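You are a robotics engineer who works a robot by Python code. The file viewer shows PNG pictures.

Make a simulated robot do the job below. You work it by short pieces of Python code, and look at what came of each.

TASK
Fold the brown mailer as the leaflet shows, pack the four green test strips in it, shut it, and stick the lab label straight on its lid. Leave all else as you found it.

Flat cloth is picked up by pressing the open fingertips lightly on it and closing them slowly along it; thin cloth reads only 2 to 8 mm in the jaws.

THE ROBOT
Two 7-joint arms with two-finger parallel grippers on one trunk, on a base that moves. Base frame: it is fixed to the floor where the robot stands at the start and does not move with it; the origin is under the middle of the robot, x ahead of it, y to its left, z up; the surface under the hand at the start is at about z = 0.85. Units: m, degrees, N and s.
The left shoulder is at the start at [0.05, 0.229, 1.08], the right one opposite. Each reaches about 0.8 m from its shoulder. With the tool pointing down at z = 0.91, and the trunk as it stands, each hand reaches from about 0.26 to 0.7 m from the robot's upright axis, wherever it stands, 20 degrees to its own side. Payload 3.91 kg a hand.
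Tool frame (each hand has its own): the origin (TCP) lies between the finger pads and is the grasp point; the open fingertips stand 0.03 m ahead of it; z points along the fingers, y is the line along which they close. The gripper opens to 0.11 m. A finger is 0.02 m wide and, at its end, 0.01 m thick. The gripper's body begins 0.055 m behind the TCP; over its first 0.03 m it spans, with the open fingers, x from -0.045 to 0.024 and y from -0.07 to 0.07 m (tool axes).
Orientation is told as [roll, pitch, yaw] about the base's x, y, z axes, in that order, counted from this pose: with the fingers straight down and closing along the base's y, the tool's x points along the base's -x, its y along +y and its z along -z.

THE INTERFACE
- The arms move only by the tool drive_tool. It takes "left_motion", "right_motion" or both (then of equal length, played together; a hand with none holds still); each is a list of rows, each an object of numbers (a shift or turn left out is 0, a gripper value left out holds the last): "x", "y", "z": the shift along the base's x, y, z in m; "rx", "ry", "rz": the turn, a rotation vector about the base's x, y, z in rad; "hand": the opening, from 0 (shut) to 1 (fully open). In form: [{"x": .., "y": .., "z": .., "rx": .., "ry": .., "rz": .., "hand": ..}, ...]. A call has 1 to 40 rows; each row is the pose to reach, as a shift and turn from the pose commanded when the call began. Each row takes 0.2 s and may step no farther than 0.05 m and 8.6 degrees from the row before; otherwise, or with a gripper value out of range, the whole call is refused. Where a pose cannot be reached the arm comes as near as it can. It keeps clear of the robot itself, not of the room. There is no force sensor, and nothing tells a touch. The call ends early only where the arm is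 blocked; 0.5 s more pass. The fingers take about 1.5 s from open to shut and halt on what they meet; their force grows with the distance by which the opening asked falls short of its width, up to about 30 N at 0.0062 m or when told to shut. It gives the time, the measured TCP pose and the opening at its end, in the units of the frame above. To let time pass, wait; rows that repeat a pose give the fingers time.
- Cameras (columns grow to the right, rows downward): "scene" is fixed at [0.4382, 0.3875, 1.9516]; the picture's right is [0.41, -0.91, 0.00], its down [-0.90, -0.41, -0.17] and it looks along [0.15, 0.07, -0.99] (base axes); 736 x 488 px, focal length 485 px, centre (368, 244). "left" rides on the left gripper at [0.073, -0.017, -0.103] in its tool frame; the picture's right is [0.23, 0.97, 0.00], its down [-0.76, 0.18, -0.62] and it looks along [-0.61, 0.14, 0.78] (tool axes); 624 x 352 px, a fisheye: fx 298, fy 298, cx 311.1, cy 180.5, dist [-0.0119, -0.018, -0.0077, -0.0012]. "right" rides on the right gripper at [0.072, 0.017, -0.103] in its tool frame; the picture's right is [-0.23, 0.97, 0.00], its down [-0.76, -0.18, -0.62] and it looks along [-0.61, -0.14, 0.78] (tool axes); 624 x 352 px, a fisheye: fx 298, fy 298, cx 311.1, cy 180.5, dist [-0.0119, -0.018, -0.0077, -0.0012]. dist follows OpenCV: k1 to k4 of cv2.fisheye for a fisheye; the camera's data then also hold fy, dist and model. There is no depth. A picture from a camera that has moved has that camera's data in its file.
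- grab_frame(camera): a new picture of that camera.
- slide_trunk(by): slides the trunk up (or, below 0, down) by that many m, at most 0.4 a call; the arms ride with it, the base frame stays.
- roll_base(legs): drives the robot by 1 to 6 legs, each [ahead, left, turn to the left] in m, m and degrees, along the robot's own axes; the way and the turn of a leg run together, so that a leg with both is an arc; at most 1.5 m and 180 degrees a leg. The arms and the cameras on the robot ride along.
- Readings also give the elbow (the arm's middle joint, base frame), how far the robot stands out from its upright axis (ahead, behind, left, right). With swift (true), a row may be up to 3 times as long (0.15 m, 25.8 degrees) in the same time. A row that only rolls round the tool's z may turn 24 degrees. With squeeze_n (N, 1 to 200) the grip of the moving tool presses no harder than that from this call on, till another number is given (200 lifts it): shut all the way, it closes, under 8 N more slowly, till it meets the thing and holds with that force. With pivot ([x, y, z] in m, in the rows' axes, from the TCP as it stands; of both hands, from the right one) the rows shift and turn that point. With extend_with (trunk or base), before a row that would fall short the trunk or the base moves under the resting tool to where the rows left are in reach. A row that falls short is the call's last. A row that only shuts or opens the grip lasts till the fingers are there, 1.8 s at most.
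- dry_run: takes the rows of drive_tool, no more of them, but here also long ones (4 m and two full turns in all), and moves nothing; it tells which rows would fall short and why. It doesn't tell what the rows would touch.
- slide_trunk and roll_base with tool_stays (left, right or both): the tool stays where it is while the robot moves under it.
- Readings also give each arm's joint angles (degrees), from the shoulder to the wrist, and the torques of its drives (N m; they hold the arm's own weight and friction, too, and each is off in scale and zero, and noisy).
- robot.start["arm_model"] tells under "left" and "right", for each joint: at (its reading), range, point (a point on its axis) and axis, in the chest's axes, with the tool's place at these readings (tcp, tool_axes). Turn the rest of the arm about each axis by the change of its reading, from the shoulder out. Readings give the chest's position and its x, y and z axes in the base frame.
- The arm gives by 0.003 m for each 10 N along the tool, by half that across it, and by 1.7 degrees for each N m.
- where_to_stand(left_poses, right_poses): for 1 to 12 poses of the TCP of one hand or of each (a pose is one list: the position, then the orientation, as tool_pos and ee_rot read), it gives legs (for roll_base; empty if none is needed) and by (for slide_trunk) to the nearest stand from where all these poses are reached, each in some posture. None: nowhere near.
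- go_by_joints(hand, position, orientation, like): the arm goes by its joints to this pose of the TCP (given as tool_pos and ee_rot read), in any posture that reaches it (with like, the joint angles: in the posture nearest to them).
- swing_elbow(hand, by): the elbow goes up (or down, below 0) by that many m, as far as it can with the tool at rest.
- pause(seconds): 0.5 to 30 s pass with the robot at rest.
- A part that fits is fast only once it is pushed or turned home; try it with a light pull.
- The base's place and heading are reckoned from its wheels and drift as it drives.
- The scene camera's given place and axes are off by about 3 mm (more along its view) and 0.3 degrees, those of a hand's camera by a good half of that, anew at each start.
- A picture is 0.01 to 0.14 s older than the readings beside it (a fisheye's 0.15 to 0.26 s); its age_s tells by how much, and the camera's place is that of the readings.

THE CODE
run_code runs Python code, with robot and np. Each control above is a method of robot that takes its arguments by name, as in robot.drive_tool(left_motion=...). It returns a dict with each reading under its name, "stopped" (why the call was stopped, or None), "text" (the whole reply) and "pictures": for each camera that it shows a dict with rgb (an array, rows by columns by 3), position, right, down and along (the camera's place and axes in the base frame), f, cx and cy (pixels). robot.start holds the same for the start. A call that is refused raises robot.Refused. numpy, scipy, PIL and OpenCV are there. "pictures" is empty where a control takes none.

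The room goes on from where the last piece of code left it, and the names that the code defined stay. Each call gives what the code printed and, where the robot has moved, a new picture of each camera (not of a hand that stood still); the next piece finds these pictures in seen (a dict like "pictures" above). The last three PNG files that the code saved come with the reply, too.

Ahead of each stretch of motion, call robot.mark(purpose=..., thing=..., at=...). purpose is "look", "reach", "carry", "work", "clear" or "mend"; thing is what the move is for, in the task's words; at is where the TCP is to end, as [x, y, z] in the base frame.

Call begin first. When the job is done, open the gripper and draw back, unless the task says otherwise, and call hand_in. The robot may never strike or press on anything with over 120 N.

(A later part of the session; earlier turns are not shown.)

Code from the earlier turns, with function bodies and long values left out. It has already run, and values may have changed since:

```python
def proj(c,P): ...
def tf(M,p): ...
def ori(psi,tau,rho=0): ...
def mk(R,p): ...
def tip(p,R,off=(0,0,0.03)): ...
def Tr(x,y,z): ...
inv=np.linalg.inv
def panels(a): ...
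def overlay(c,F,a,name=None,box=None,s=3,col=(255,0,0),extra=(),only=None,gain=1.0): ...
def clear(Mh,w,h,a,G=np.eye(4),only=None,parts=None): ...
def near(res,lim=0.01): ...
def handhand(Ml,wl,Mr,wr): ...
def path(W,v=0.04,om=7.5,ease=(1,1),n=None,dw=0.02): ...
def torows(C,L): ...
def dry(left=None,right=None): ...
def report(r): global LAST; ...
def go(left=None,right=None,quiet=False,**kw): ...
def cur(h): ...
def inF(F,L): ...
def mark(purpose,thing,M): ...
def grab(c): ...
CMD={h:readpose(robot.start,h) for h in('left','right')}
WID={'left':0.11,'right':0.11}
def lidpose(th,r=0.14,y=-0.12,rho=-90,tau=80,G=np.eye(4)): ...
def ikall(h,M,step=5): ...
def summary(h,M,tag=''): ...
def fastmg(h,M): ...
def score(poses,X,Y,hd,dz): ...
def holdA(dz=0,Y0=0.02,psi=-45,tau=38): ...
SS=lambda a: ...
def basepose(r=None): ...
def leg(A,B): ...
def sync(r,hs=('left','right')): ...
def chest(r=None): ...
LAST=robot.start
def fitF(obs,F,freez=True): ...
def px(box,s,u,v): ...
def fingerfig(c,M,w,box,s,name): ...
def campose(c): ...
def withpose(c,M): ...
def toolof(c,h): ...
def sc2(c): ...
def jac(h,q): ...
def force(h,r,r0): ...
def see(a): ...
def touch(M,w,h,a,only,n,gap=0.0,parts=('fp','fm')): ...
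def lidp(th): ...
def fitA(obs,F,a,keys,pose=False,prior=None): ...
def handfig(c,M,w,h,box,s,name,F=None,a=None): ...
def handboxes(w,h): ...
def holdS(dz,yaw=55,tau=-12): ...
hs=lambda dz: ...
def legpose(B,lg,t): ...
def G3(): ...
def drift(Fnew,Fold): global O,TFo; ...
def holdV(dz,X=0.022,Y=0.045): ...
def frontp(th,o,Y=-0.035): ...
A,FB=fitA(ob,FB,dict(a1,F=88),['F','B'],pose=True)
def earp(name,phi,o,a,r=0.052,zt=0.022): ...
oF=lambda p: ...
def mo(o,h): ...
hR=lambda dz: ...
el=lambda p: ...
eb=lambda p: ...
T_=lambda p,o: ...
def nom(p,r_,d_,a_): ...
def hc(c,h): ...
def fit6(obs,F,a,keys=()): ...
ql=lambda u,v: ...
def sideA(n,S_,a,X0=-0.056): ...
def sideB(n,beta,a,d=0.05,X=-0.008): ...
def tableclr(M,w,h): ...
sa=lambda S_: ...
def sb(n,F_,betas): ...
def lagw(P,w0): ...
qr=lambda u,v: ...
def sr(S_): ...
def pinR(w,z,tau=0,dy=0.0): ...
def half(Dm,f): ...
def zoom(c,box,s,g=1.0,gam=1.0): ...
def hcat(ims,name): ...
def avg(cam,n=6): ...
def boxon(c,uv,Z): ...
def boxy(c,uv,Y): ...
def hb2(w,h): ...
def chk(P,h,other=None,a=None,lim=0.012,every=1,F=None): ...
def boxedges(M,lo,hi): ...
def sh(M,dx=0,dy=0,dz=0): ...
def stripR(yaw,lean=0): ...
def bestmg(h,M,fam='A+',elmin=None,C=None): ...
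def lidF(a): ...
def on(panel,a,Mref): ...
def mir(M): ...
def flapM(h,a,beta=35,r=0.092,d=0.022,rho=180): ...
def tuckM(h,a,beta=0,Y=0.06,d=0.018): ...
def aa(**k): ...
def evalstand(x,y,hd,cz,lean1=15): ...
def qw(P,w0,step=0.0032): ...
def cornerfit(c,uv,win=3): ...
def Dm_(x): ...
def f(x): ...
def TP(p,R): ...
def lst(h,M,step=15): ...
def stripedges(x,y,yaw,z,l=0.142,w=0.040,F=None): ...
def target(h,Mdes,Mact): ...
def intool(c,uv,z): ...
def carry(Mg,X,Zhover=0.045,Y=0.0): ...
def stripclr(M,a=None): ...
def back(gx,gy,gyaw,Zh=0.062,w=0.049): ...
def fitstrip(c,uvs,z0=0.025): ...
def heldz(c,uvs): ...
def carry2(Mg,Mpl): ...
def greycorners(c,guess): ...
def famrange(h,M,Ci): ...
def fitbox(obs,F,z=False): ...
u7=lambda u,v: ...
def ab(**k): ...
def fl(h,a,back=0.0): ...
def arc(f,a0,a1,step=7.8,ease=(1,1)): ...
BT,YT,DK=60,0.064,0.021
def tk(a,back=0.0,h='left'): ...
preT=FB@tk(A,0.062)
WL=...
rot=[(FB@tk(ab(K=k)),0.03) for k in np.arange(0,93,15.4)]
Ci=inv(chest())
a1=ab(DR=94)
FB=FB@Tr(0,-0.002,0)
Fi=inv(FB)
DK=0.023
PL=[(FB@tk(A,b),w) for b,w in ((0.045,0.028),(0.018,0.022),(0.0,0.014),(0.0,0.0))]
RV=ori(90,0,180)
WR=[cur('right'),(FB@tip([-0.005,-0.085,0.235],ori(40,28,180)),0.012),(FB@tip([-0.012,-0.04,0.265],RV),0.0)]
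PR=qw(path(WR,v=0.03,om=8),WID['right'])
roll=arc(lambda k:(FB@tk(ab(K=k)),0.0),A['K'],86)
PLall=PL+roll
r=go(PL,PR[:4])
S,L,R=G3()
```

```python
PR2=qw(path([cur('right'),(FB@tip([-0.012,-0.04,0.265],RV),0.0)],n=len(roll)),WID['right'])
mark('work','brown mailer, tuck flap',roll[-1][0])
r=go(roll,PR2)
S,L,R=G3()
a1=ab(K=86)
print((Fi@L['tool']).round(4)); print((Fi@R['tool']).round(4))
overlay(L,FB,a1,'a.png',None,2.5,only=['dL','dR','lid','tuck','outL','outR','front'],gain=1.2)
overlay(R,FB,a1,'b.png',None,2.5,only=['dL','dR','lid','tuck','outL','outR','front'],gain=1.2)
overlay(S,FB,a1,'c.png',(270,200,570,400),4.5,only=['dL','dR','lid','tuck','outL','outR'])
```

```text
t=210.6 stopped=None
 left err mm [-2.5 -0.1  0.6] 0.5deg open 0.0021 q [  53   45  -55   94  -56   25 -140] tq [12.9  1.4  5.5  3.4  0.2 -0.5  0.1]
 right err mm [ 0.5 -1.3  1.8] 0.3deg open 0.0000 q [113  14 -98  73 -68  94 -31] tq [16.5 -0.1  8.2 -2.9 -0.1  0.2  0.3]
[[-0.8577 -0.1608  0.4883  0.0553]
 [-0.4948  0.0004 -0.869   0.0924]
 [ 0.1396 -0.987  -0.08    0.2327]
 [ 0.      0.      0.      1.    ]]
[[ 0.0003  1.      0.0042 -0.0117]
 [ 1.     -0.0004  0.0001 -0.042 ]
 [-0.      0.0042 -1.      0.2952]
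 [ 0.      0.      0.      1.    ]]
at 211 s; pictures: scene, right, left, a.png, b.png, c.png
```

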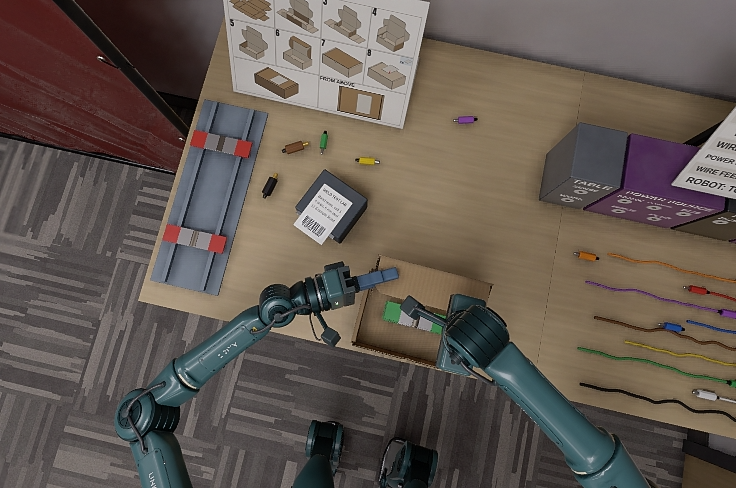

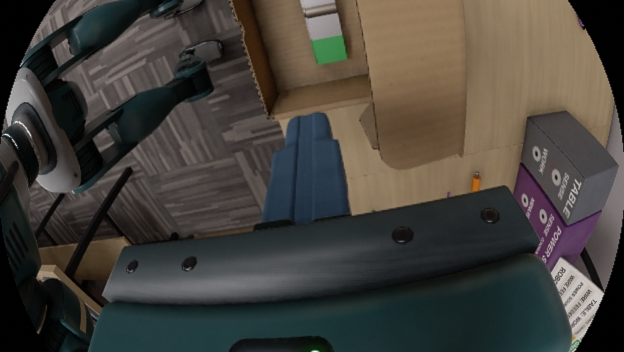

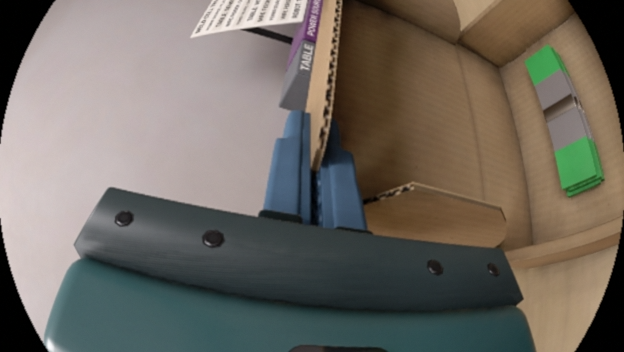

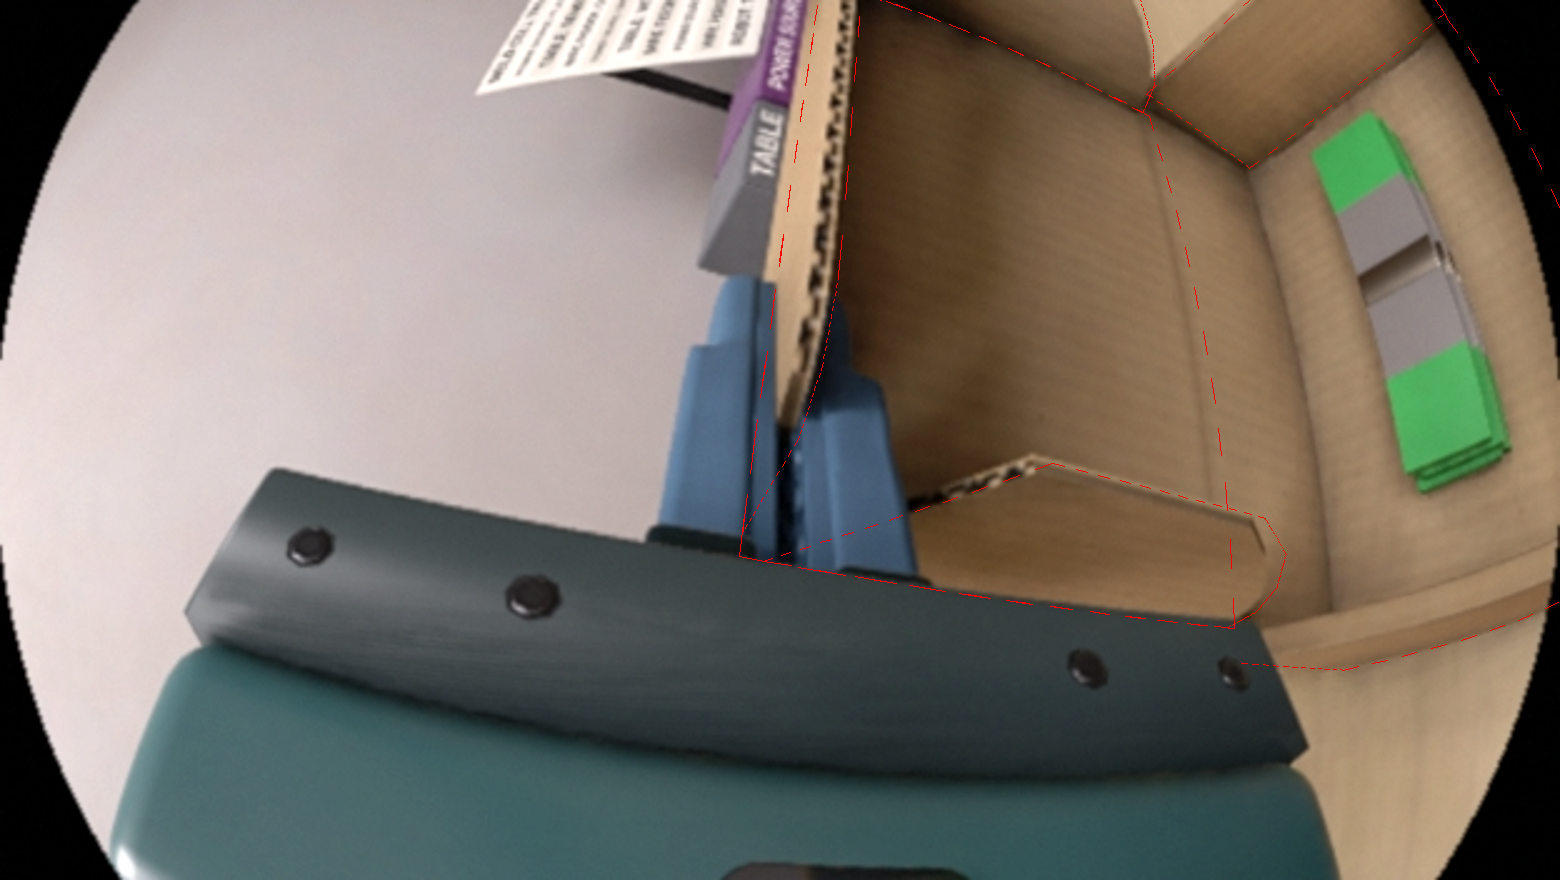

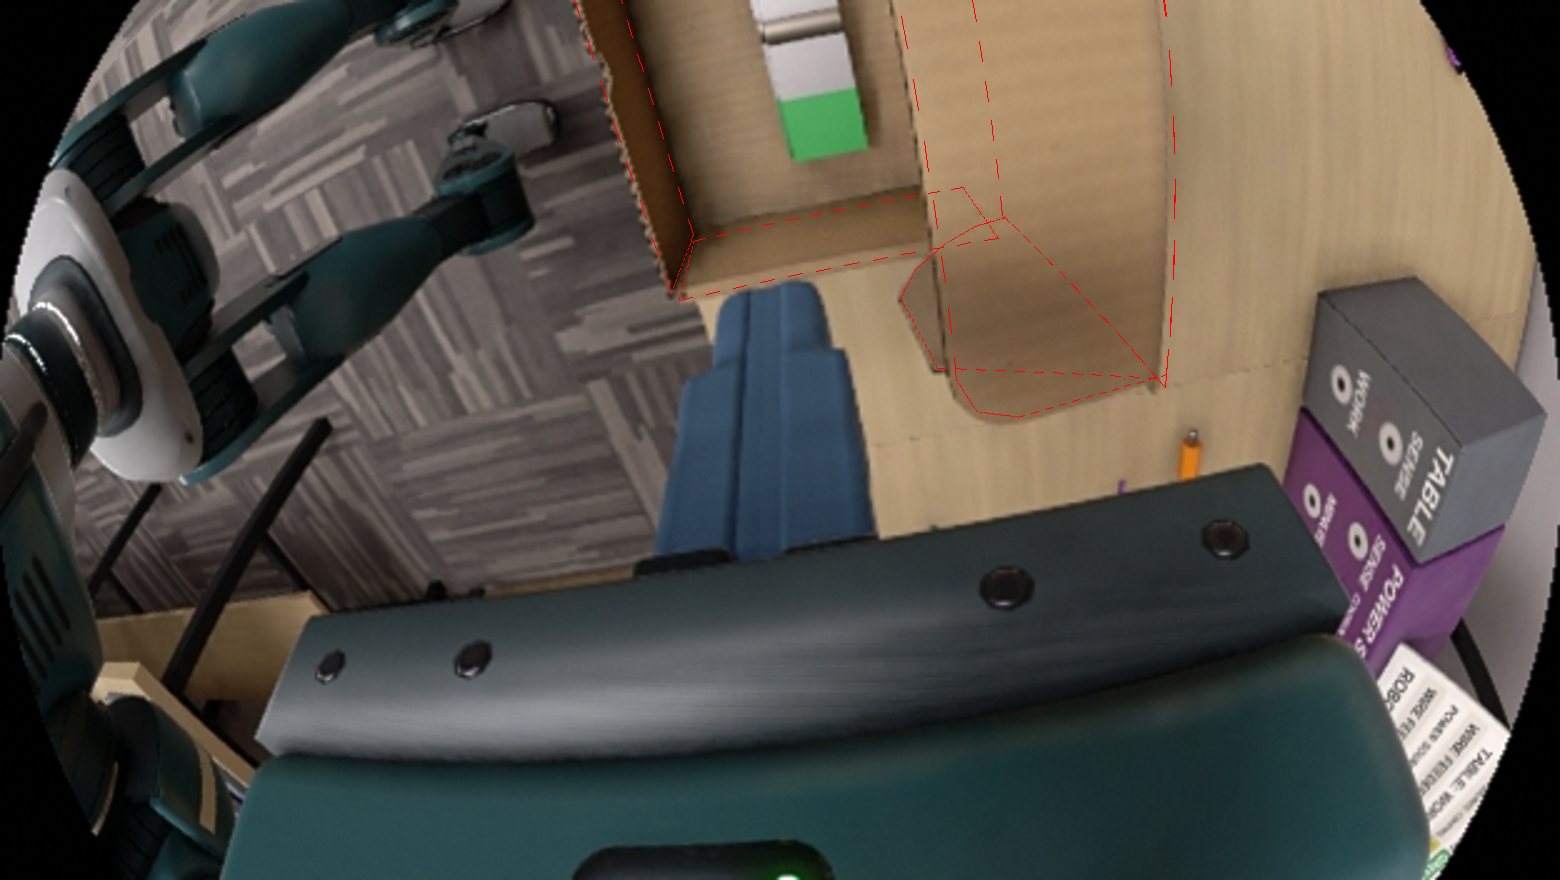

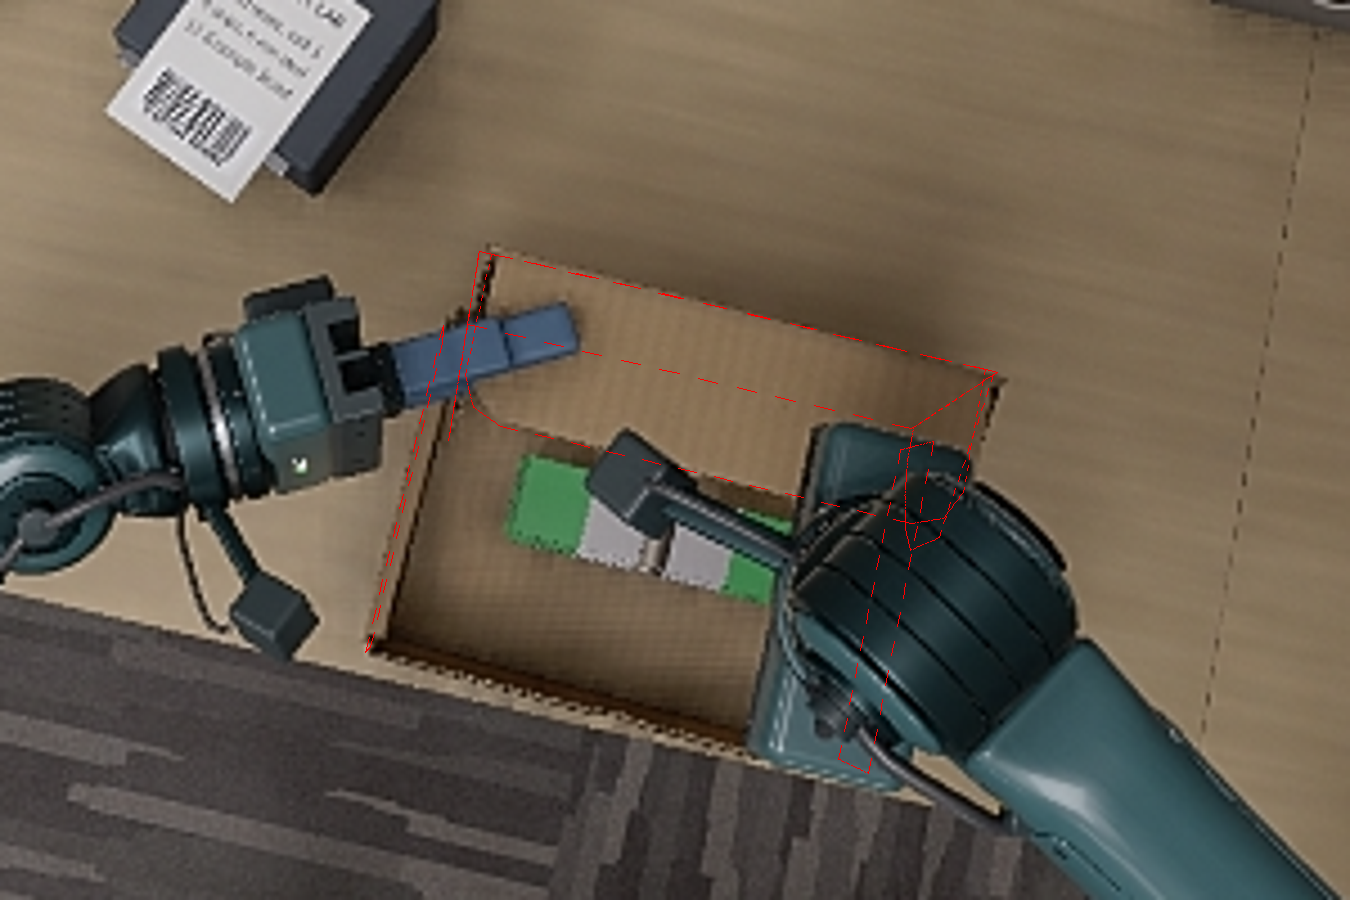

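```python
import inspect
A=ab(K=86)
print(A)
S,L,R=G3()
overlay(S,FB,A,'s.png',(270,200,570,400),4.5)
overlay(L,FB,A,'l.png',(0,0,624,352),2)
overlay(R,FB,A,'r.png',(0,0,624,352),2)
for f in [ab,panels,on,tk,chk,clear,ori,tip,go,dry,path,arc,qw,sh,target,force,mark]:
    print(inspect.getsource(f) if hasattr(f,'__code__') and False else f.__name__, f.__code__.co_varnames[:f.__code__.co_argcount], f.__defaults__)
```

```text
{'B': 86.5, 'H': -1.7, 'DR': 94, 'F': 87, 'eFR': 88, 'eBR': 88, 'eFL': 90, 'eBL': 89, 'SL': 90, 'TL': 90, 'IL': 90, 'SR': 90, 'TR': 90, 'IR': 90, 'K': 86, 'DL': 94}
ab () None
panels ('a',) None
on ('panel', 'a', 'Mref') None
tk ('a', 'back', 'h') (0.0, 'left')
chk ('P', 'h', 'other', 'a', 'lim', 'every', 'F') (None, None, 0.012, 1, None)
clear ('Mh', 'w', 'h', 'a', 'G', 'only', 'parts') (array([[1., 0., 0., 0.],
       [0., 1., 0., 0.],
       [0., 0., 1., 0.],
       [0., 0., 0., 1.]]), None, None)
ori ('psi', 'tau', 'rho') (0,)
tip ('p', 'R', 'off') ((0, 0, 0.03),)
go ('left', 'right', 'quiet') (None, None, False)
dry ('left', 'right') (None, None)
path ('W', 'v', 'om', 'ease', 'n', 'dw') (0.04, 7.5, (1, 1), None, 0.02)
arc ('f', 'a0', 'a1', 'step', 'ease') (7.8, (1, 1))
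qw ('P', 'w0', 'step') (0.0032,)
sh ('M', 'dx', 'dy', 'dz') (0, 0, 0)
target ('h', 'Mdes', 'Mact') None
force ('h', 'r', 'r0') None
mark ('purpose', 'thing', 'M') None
at 211 s; pictures: s.png, l.png, r.png
```

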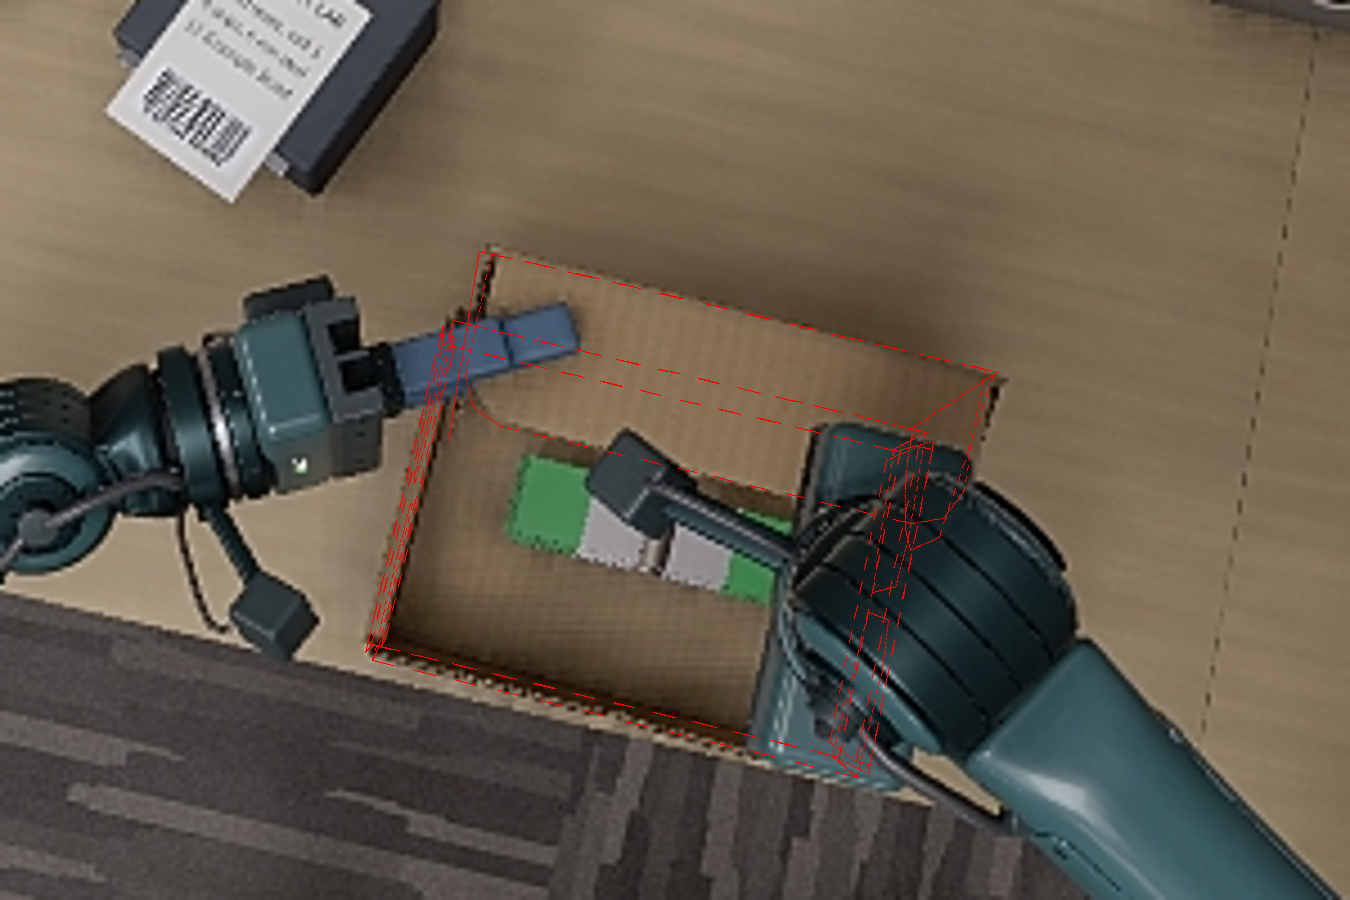

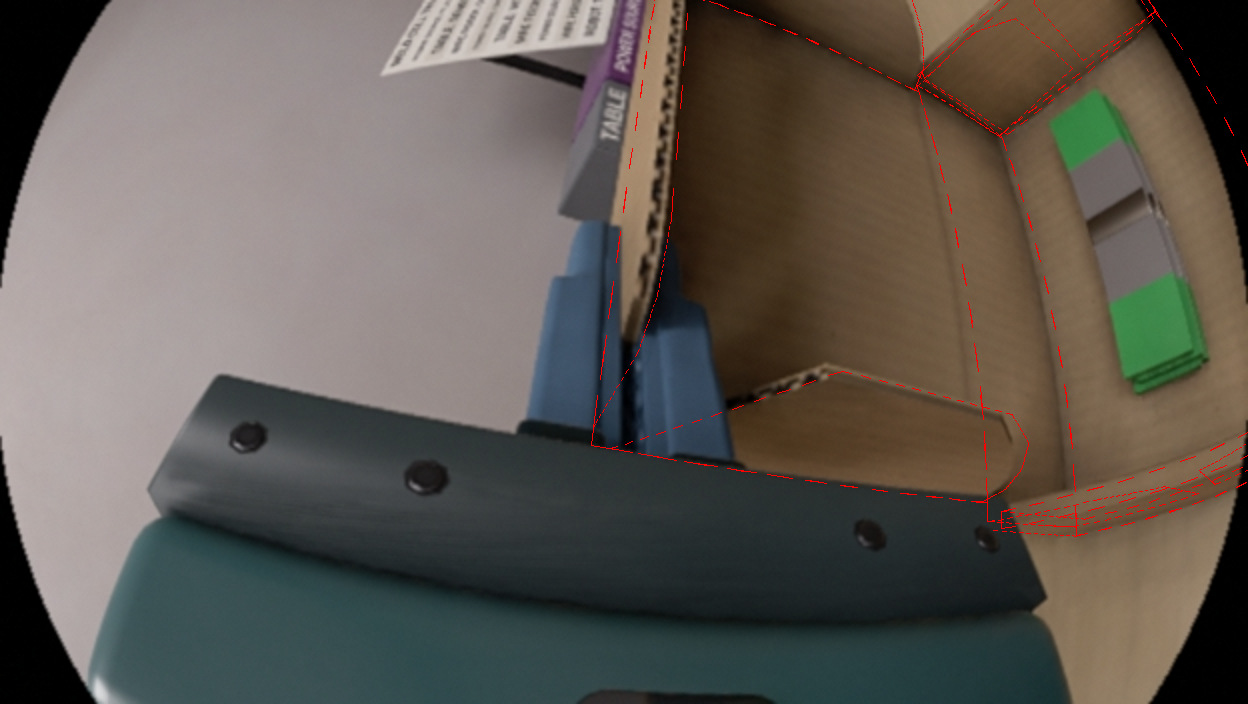

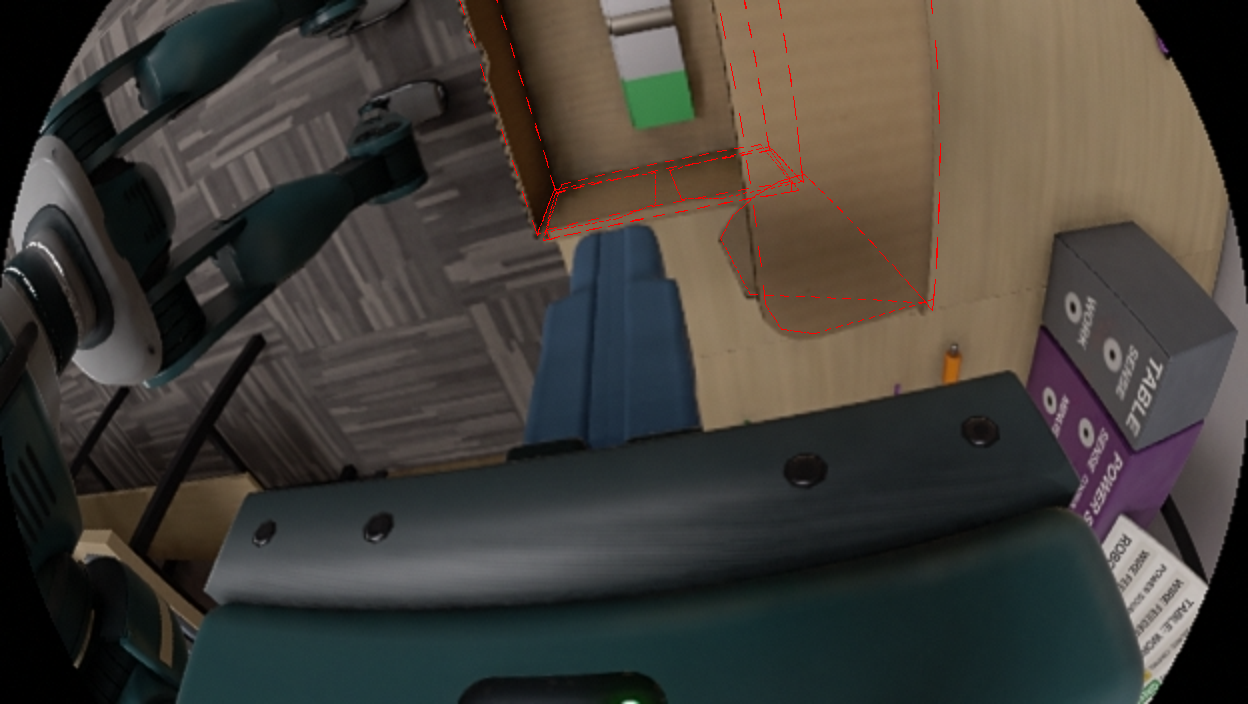

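```python
np.set_printoptions(precision=4,suppress=True,linewidth=160)
P_=panels(A)
print(type(P_), list(P_.keys()) if hasattr(P_,'keys') else len(P_))
for k,v in P_.items():
    print(k,type(v),len(v))
print(P_['tuck'] if 'tuck' in P_ else None)
print(Fi@CMD['right']); print(Fi@CMD['left']); print(WID)
print(RV, ori(0,0,0), ori(0,30,0), ori(0,30,90), sep='\n')
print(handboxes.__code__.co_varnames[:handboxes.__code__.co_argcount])
for b in handboxes(0,'right') if handboxes.__code__.co_argcount==2 else handboxes(0): print(b)
print([k for k in LAST.keys()])
```

```text
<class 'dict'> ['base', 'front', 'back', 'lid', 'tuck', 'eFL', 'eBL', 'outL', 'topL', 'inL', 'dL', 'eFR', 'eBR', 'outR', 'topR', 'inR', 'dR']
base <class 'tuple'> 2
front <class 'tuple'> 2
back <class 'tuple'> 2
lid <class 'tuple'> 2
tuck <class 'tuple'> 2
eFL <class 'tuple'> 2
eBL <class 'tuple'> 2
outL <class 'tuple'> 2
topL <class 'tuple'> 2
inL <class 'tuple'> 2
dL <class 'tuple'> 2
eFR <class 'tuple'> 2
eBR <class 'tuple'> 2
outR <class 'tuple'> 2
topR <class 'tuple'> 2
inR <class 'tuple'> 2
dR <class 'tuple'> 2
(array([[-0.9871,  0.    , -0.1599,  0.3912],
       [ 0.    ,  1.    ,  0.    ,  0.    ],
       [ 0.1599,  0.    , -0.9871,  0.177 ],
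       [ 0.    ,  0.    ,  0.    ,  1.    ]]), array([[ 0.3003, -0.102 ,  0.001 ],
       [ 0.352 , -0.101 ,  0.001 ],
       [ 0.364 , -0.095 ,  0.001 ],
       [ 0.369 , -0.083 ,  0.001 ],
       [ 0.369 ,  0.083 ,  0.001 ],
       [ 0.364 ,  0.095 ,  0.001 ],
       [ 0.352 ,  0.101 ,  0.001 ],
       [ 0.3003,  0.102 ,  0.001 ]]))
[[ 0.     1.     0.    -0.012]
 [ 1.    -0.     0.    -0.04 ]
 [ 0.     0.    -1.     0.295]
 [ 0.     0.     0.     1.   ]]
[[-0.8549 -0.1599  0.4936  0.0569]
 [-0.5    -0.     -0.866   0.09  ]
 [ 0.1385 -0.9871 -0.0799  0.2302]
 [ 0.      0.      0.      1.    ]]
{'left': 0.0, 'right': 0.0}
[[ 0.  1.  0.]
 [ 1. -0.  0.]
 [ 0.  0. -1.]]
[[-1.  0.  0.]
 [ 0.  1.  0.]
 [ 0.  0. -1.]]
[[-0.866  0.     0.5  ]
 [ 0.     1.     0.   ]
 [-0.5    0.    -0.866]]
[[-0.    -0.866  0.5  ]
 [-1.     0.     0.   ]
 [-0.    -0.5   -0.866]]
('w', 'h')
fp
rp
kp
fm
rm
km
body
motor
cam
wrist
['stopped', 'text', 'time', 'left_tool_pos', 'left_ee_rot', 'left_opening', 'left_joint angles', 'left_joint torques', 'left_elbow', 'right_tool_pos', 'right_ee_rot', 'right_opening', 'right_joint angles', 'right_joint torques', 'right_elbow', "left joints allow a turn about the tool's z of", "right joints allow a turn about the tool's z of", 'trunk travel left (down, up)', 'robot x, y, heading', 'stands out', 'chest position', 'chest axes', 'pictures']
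at 211 s; pictures: none, as the robot has not moved
```

```python
P_=panels(A)
for k in ['lid','dL','back','front']:
    print(k,P_[k][1][:,:2].tolist())
print(handboxes(0,'right'))
print(tf(P_['tuck'][0],P_['tuck'][1]))
print(tf(P_['dL'][0],P_['dL'][1]))
print(tf(P_['lid'][0],P_['lid'][1]))
Ra=avg('right',6); La=avg('left',6)
hcat([zoom(Ra,(240,80,400,200),5),zoom(La,(240,80,400,200),5)],'z.png')
```

```text
lid [[0.1505, -0.107], [0.3003, -0.107], [0.3003, 0.107], [0.1505, 0.107]]
dL [[0.154, 0.107], [0.16, 0.124], [0.175, 0.143], [0.195, 0.161], [0.218, 0.173], [0.269, 0.173], [0.295, 0.107]]
back [[0.0765, -0.114], [0.1505, -0.114], [0.1505, 0.114], [0.0765, 0.114]]
front [[-0.0765, -0.114], [-0.0765, 0.114], [-0.1503, 0.114], [-0.1503, -0.114]]
{'fp': ([-0.01, 0.0, 0.008], [0.01, 0.01, 0.03]), 'rp': ([-0.01, 0.0, -0.045], [0.01, 0.0145, 0.008]), 'kp': ([-0.014, 0.0, -0.07], [0.014, 0.017, -0.04]), 'fm': ([-0.01, -0.01, 0.008], [0.01, 0.0, 0.03]), 'rm': ([-0.01, -0.0145, -0.045], [0.01, 0.0, 0.008]), 'km': ([-0.014, -0.017, -0.07], [0.014, 0.0, -0.04]), 'body': ([-0.024, -0.059, -0.11], [0.024, 0.059, -0.055]), 'motor': ([-0.047, -0.02, -0.108], [-0.02, 0.02, -0.056]), 'cam': ([0.05, -0.0010000000000000009, -0.135], [0.1, 0.039, -0.09]), 'wrist': ([-0.045, -0.045, -0.235], [0.045, 0.045, -0.112])}
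[[ 0.0946 -0.102   0.224 ]
 [ 0.0436 -0.101   0.2323]
 [ 0.0317 -0.095   0.2342]
 [ 0.0268 -0.083   0.235 ]
 [ 0.0268  0.083   0.235 ]
 [ 0.0317  0.095   0.2342]
 [ 0.0436  0.101   0.2323]
 [ 0.0946  0.102   0.224 ]]
[[0.0813 0.107  0.0783]
 [0.065  0.1058 0.0859]
 [0.0475 0.1045 0.1025]
 [0.0314 0.1032 0.1241]
 [0.0216 0.1024 0.1481]
 [0.0262 0.1024 0.1988]
 [0.0941 0.107  0.2188]]
[[ 0.081  -0.107   0.0749]
 [ 0.0946 -0.107   0.224 ]
 [ 0.0946  0.107   0.224 ]
 [ 0.081   0.107   0.0749]]
at 211 s; pictures: z.png
```

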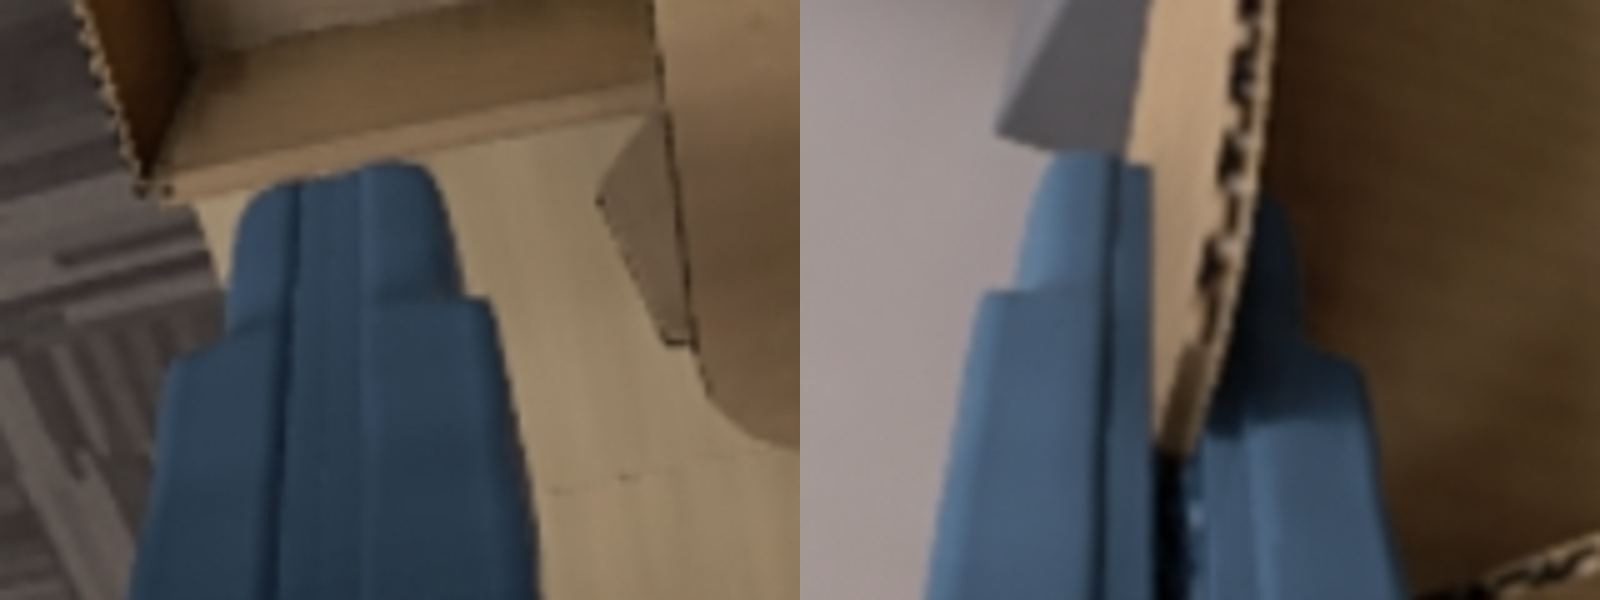

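```python
def tuckpt(a,d,Y=0.0,z=-0.0003):
    T=panels(a)['tuck'][0]
    return tf(T,np.array([[0.3003+d,Y,z]]))[0], -T[:3,2], T[:3,0]
def rt(a,tilt,d=0.044,press=0.0,Y=0.0,slide=0.0,r=0.002):
    """right hand pose (box frame) with the tip's back edge on the tuck's outer face"""
    p,n,t=tuckpt(a,d,Y)
    Rm=ori(0,tilt,-90)
    phi=a['B']-90+a['H']+a['K']
    rel=phi-90-tilt
    c=p+n*r - t*r*np.radians(max(rel,0)) + t*r + t*slide - n*press
    if rel<0: c=c+n*0.016*np.sin(np.radians(-rel))
    return mk(c-Rm@np.array([0,0.010-r,0.030-r]),Rm) if mk.__code__.co_varnames[0]!='R' else mk(Rm,c-Rm@np.array([0,0.010-r,0.030-r]))
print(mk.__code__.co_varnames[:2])
M1=rt(A,0,press=0.003)
print(M1)
W=[cur('right'),(FB@sh(np.eye(4),0,0,0)@Tr(0,0,0.018)@M1,0.0) if False else (sh(FB@M1,dz=0.018),0.0),(FB@M1,0.0)]
PR=path(W,v=0.025)
for M,w in PR: print((Fi@M)[:3,3],w)
print(proj(L,tf(FB,np.array([tuckpt(A,0.054)[0]]))))
print(dry(None,PR))
print(chk(PR,'right',other=[cur('left')]*len(PR),a=A))
```

```text
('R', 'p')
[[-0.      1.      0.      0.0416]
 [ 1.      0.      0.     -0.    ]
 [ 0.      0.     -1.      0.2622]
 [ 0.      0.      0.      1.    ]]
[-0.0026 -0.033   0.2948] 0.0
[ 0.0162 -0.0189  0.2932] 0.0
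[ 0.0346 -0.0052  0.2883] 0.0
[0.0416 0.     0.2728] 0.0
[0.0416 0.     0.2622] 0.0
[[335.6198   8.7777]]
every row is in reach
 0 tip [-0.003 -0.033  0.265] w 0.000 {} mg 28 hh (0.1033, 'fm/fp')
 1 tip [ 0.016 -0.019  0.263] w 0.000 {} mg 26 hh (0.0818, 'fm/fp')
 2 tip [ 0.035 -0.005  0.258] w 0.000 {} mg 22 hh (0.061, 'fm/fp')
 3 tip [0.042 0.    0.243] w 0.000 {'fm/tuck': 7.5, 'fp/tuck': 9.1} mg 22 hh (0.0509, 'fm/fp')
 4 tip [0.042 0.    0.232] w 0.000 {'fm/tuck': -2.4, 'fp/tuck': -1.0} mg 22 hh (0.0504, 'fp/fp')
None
at 211 s; pictures: scene
```

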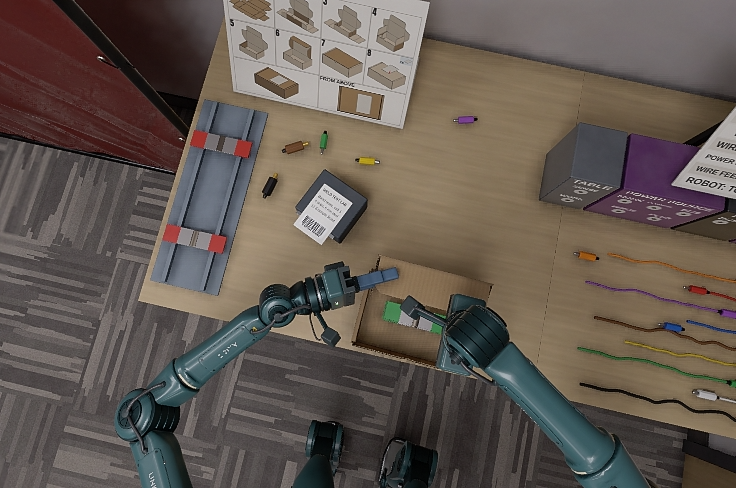

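```python
Sa=avg('scene',10)
hcat([zoom(Sa,(220,0,440,135),6.5)],'z.png')
def sched(H):
    # hinge angles and hand tilt along the closing
    B=np.interp(H,[-1.7,10,30],[86.5,88,88])
    K=np.interp(H,[-1.7,5,25,50,63,70],[86,88,95,102,103,101])
    tilt=np.interp(H,[-1.7,5,65,80],[0,0,25,27])
    return ab(B=B,H=H,K=K),tilt
PP=[]
for H in np.arange(-1.7,76,4.0):
    a,t=sched(H)
    M=rt(a,t,press=0.003)
    PP.append((FB@M,0.0))
    tp=tuckpt(a,0.069)[0]
    print(round(H,1),round(a['K'],1),round(t,1),'tuck tip',tp[[0,2]],'finger tip',(M@[0,0,0.03,1])[[0,2]], near(clear(M,0,'right',a)) if near.__code__.co_argcount==1 else near(clear(M,0,'right',a),0.012))
print(dry(None,PR+PP[1:]))
chk(PP,'right',a=ab(H=60,K=103),lim=-1,every=3)
```

```text
-1.7 86.0 0.0 tuck tip [0.0267 0.2364] finger tip [0.0416 0.2322] {'fm/tuck': -2.4, 'fp/tuck': -1.0}
2.3 87.2 0.0 tuck tip [0.0134 0.2302] finger tip [0.0283 0.2268] {'fm/tuck': -2.6, 'fp/tuck': -2.0}
6.3 88.5 0.5 tuck tip [0.0007 0.223 ] finger tip [0.0158 0.2208] {'fp/tuck': -2.6, 'fm/tuck': -2.4}
10.3 89.9 2.2 tuck tip [-0.011   0.2147] finger tip [0.0042 0.2147] {'fp/tuck': -2.5, 'fm/tuck': -1.5}
14.3 91.3 3.9 tuck tip [-0.0202  0.2064] finger tip [-0.0051  0.2084] {'fp/tuck': -2.3, 'fm/tuck': -1.2}
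18.3 92.7 5.5 tuck tip [-0.0286  0.1976] finger tip [-0.0139  0.2015] {'fp/tuck': -2.4, 'fm/tuck': -0.7}
22.3 94.1 7.2 tuck tip [-0.0363  0.1882] finger tip [-0.0221  0.194 ] {'fp/tuck': -2.5, 'fm/tuck': -0.2}
26.3 95.4 8.9 tuck tip [-0.0432  0.1785] finger tip [-0.0296  0.1861] {'fp/tuck': -2.6, 'fm/tuck': 0.4}
30.3 96.5 10.5 tuck tip [-0.0493  0.1686] finger tip [-0.0367  0.1779] {'fp/tuck': -2.7, 'fm/tuck': 0.9}
34.3 97.6 12.2 tuck tip [-0.0547  0.1583] finger tip [-0.0431  0.1693] {'fp/tuck': -2.7, 'fm/tuck': 1.4}
38.3 98.7 13.9 tuck tip [-0.0593  0.1478] finger tip [-0.0488  0.1603] {'fp/tuck': -2.7, 'fm/tuck': 2.0}
42.3 99.8 15.5 tuck tip [-0.063   0.1371] finger tip [-0.0539  0.1509] {'fp/tuck': -2.6, 'fm/tuck': 2.5}
46.3 101.0 17.2 tuck tip [-0.0659  0.1262] finger tip [-0.0583  0.1413] {'fp/tuck': -2.6, 'fm/tuck': 2.8, 'rp/tuck': 11.0}
50.3 102.0 18.9 tuck tip [-0.0681  0.1153] finger tip [-0.062   0.1316] {'fp/tuck': -2.5, 'fm/tuck': 3.2, 'rp/tuck': 10.0}
54.3 102.3 20.5 tuck tip [-0.0702  0.1048] finger tip [-0.0656  0.1218] {'fp/tuck': -2.4, 'fm/tuck': 3.5, 'rp/tuck': 9.2}
58.3 102.6 22.2 tuck tip [-0.0716  0.0941] finger tip [-0.0684  0.1119] {'fp/tuck': -2.3, 'fm/tuck': 3.8, 'rp/tuck': 8.4}
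62.3 102.9 23.9 tuck tip [-0.0722  0.0835] finger tip [-0.0706  0.1018] {'fp/tuck': -2.3, 'fm/tuck': 4.1, 'rp/tuck': 7.4}
66.3 102.1 25.2 tuck tip [-0.0734  0.0732] finger tip [-0.073   0.0918] {'fp/tuck': -2.2, 'fm/tuck': 4.3, 'rp/tuck': 6.8, 'fm/front': 12.0}
70.3 101.0 25.7 tuck tip [-0.0742  0.0628] finger tip [-0.0749  0.0818] {'fp/tuck': -2.1, 'fm/front': 3.0, 'fm/tuck': 4.6, 'rp/tuck': 5.9, 'fp/front': 7.9}
74.3 101.0 26.2 tuck tip [-0.073   0.0521] finger tip [-0.0753  0.0715] {'fm/front': -4.1, 'fp/tuck': -2.0, 'fp/front': 2.1, 'rp/tuck': 4.7, 'fm/tuck': 5.0}
every row is in reach
 0 tip [0.042 0.    0.232] w 0.000 {} mg 22
 3 tip [ 0.004 -0.     0.215] w 0.000 {} mg 29
 6 tip [-0.022  0.     0.194] w 0.000 {} mg 34
 9 tip [-0.043  0.     0.169] w 0.000 {} mg 36
12 tip [-0.058 -0.     0.141] w 0.000 {} mg 37
15 tip [-0.068 -0.     0.112] w 0.000 {} mg 36
18 tip [-0.075 -0.     0.082] w 0.000 {} mg 34
19 tip [-0.075 -0.     0.071] w 0.000 {} mg 34
at 211 s; pictures: scene, z.png
```

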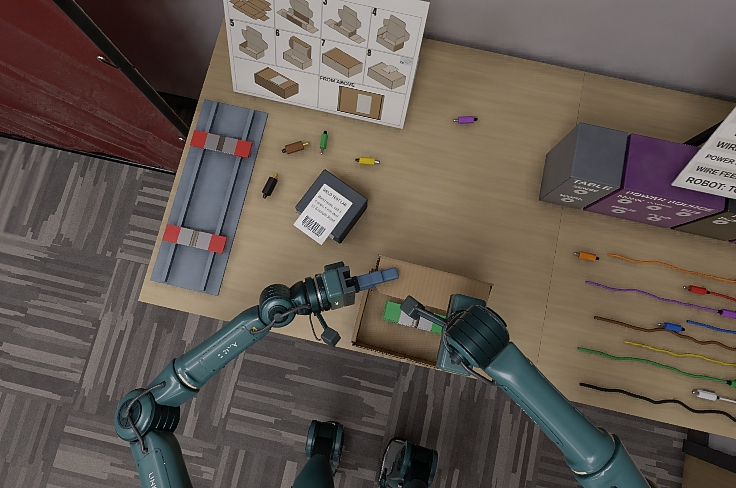

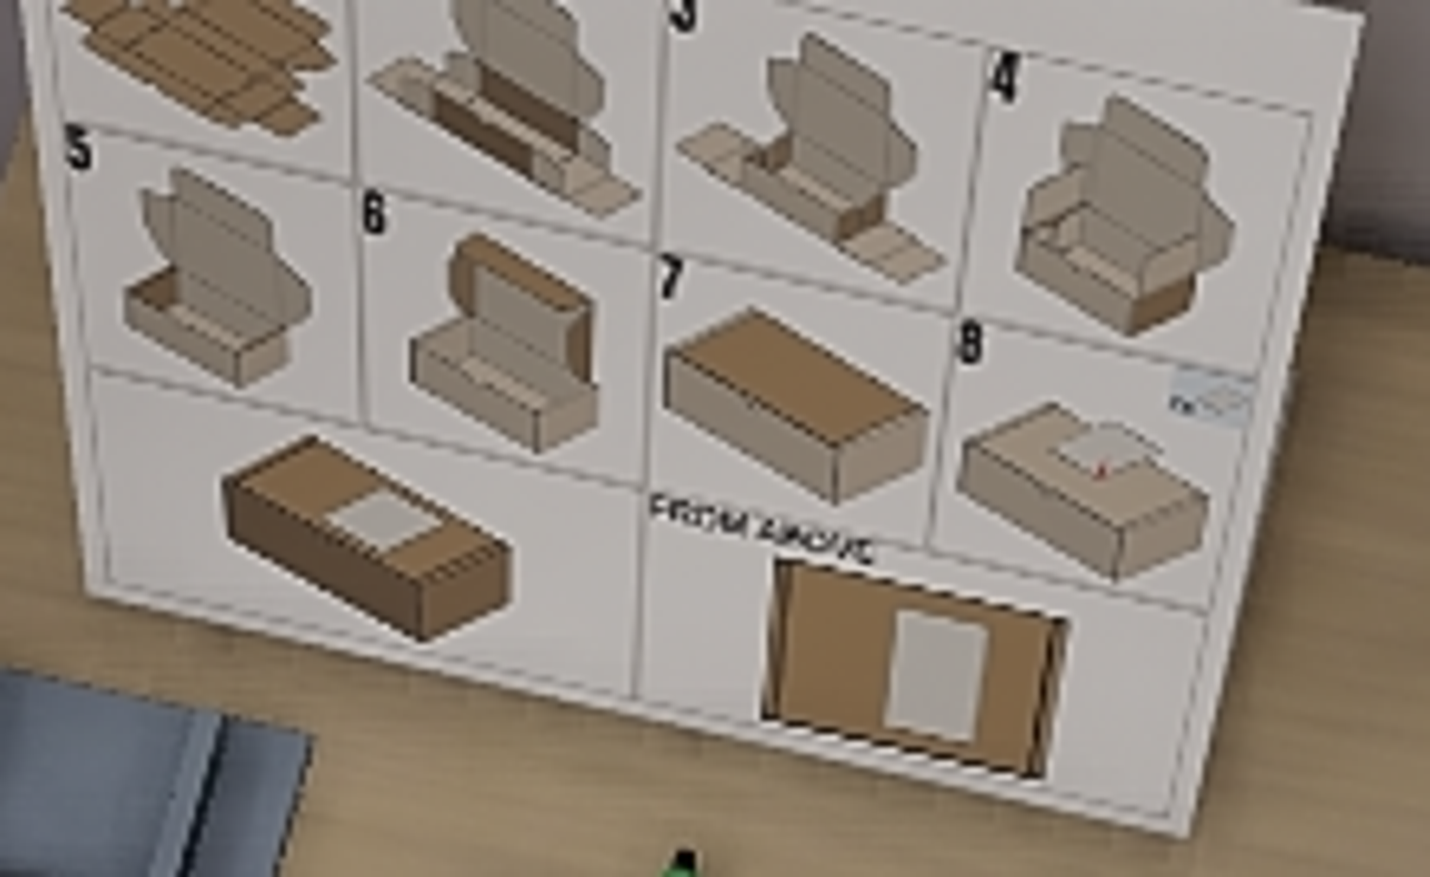

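```python
r_before=LAST
M1=rt(A,0,press=0.003)
PR=path([cur('right'),(sh(FB@M1,dz=0.018),0.0),(FB@M1,0.0)],v=0.025)
mark('reach','tuck flap of the mailer',FB@M1)
go(None,PR)
r_land=LAST
S,L,R=G3()
overlay(L,FB,A,'l.png',(220,0,460,240),4)
overlay(R,FB,A,'r.png',(160,0,480,240),4)
print(Fi@R['tool'])
try:
    print(force('right',r_land,r_before),force('left',r_land,r_before))
except Exception as e: print(e)
```

```text
t=212.0 stopped=None
 left err mm [-2.4 -0.1  0.1] 0.5deg open 0.0021 q [  53   44  -54   94  -56   25 -141] tq [13.6  1.2  6.4  3.9  0.4 -0.6  0.2]
 right err mm [-1.6 -0.7  4.6] 0.3deg open 0.0000 q [107   0 -99  49 -71  94 -41] tq [14.5 -1.1  5.2 -2.  -0.1 -0.   0.5]
[[ 0.0015  1.      0.0026  0.0406]
 [ 0.9999 -0.0016  0.0014 -0.0005]
 [ 0.0013  0.0026 -0.9999  0.2643]
 [ 0.      0.      0.      1.    ]]
[-0.0272 -0.2356 -5.6101] [-0.6241  0.0601  1.7108]
at 212 s; pictures: scene, right, l.png, r.png
```

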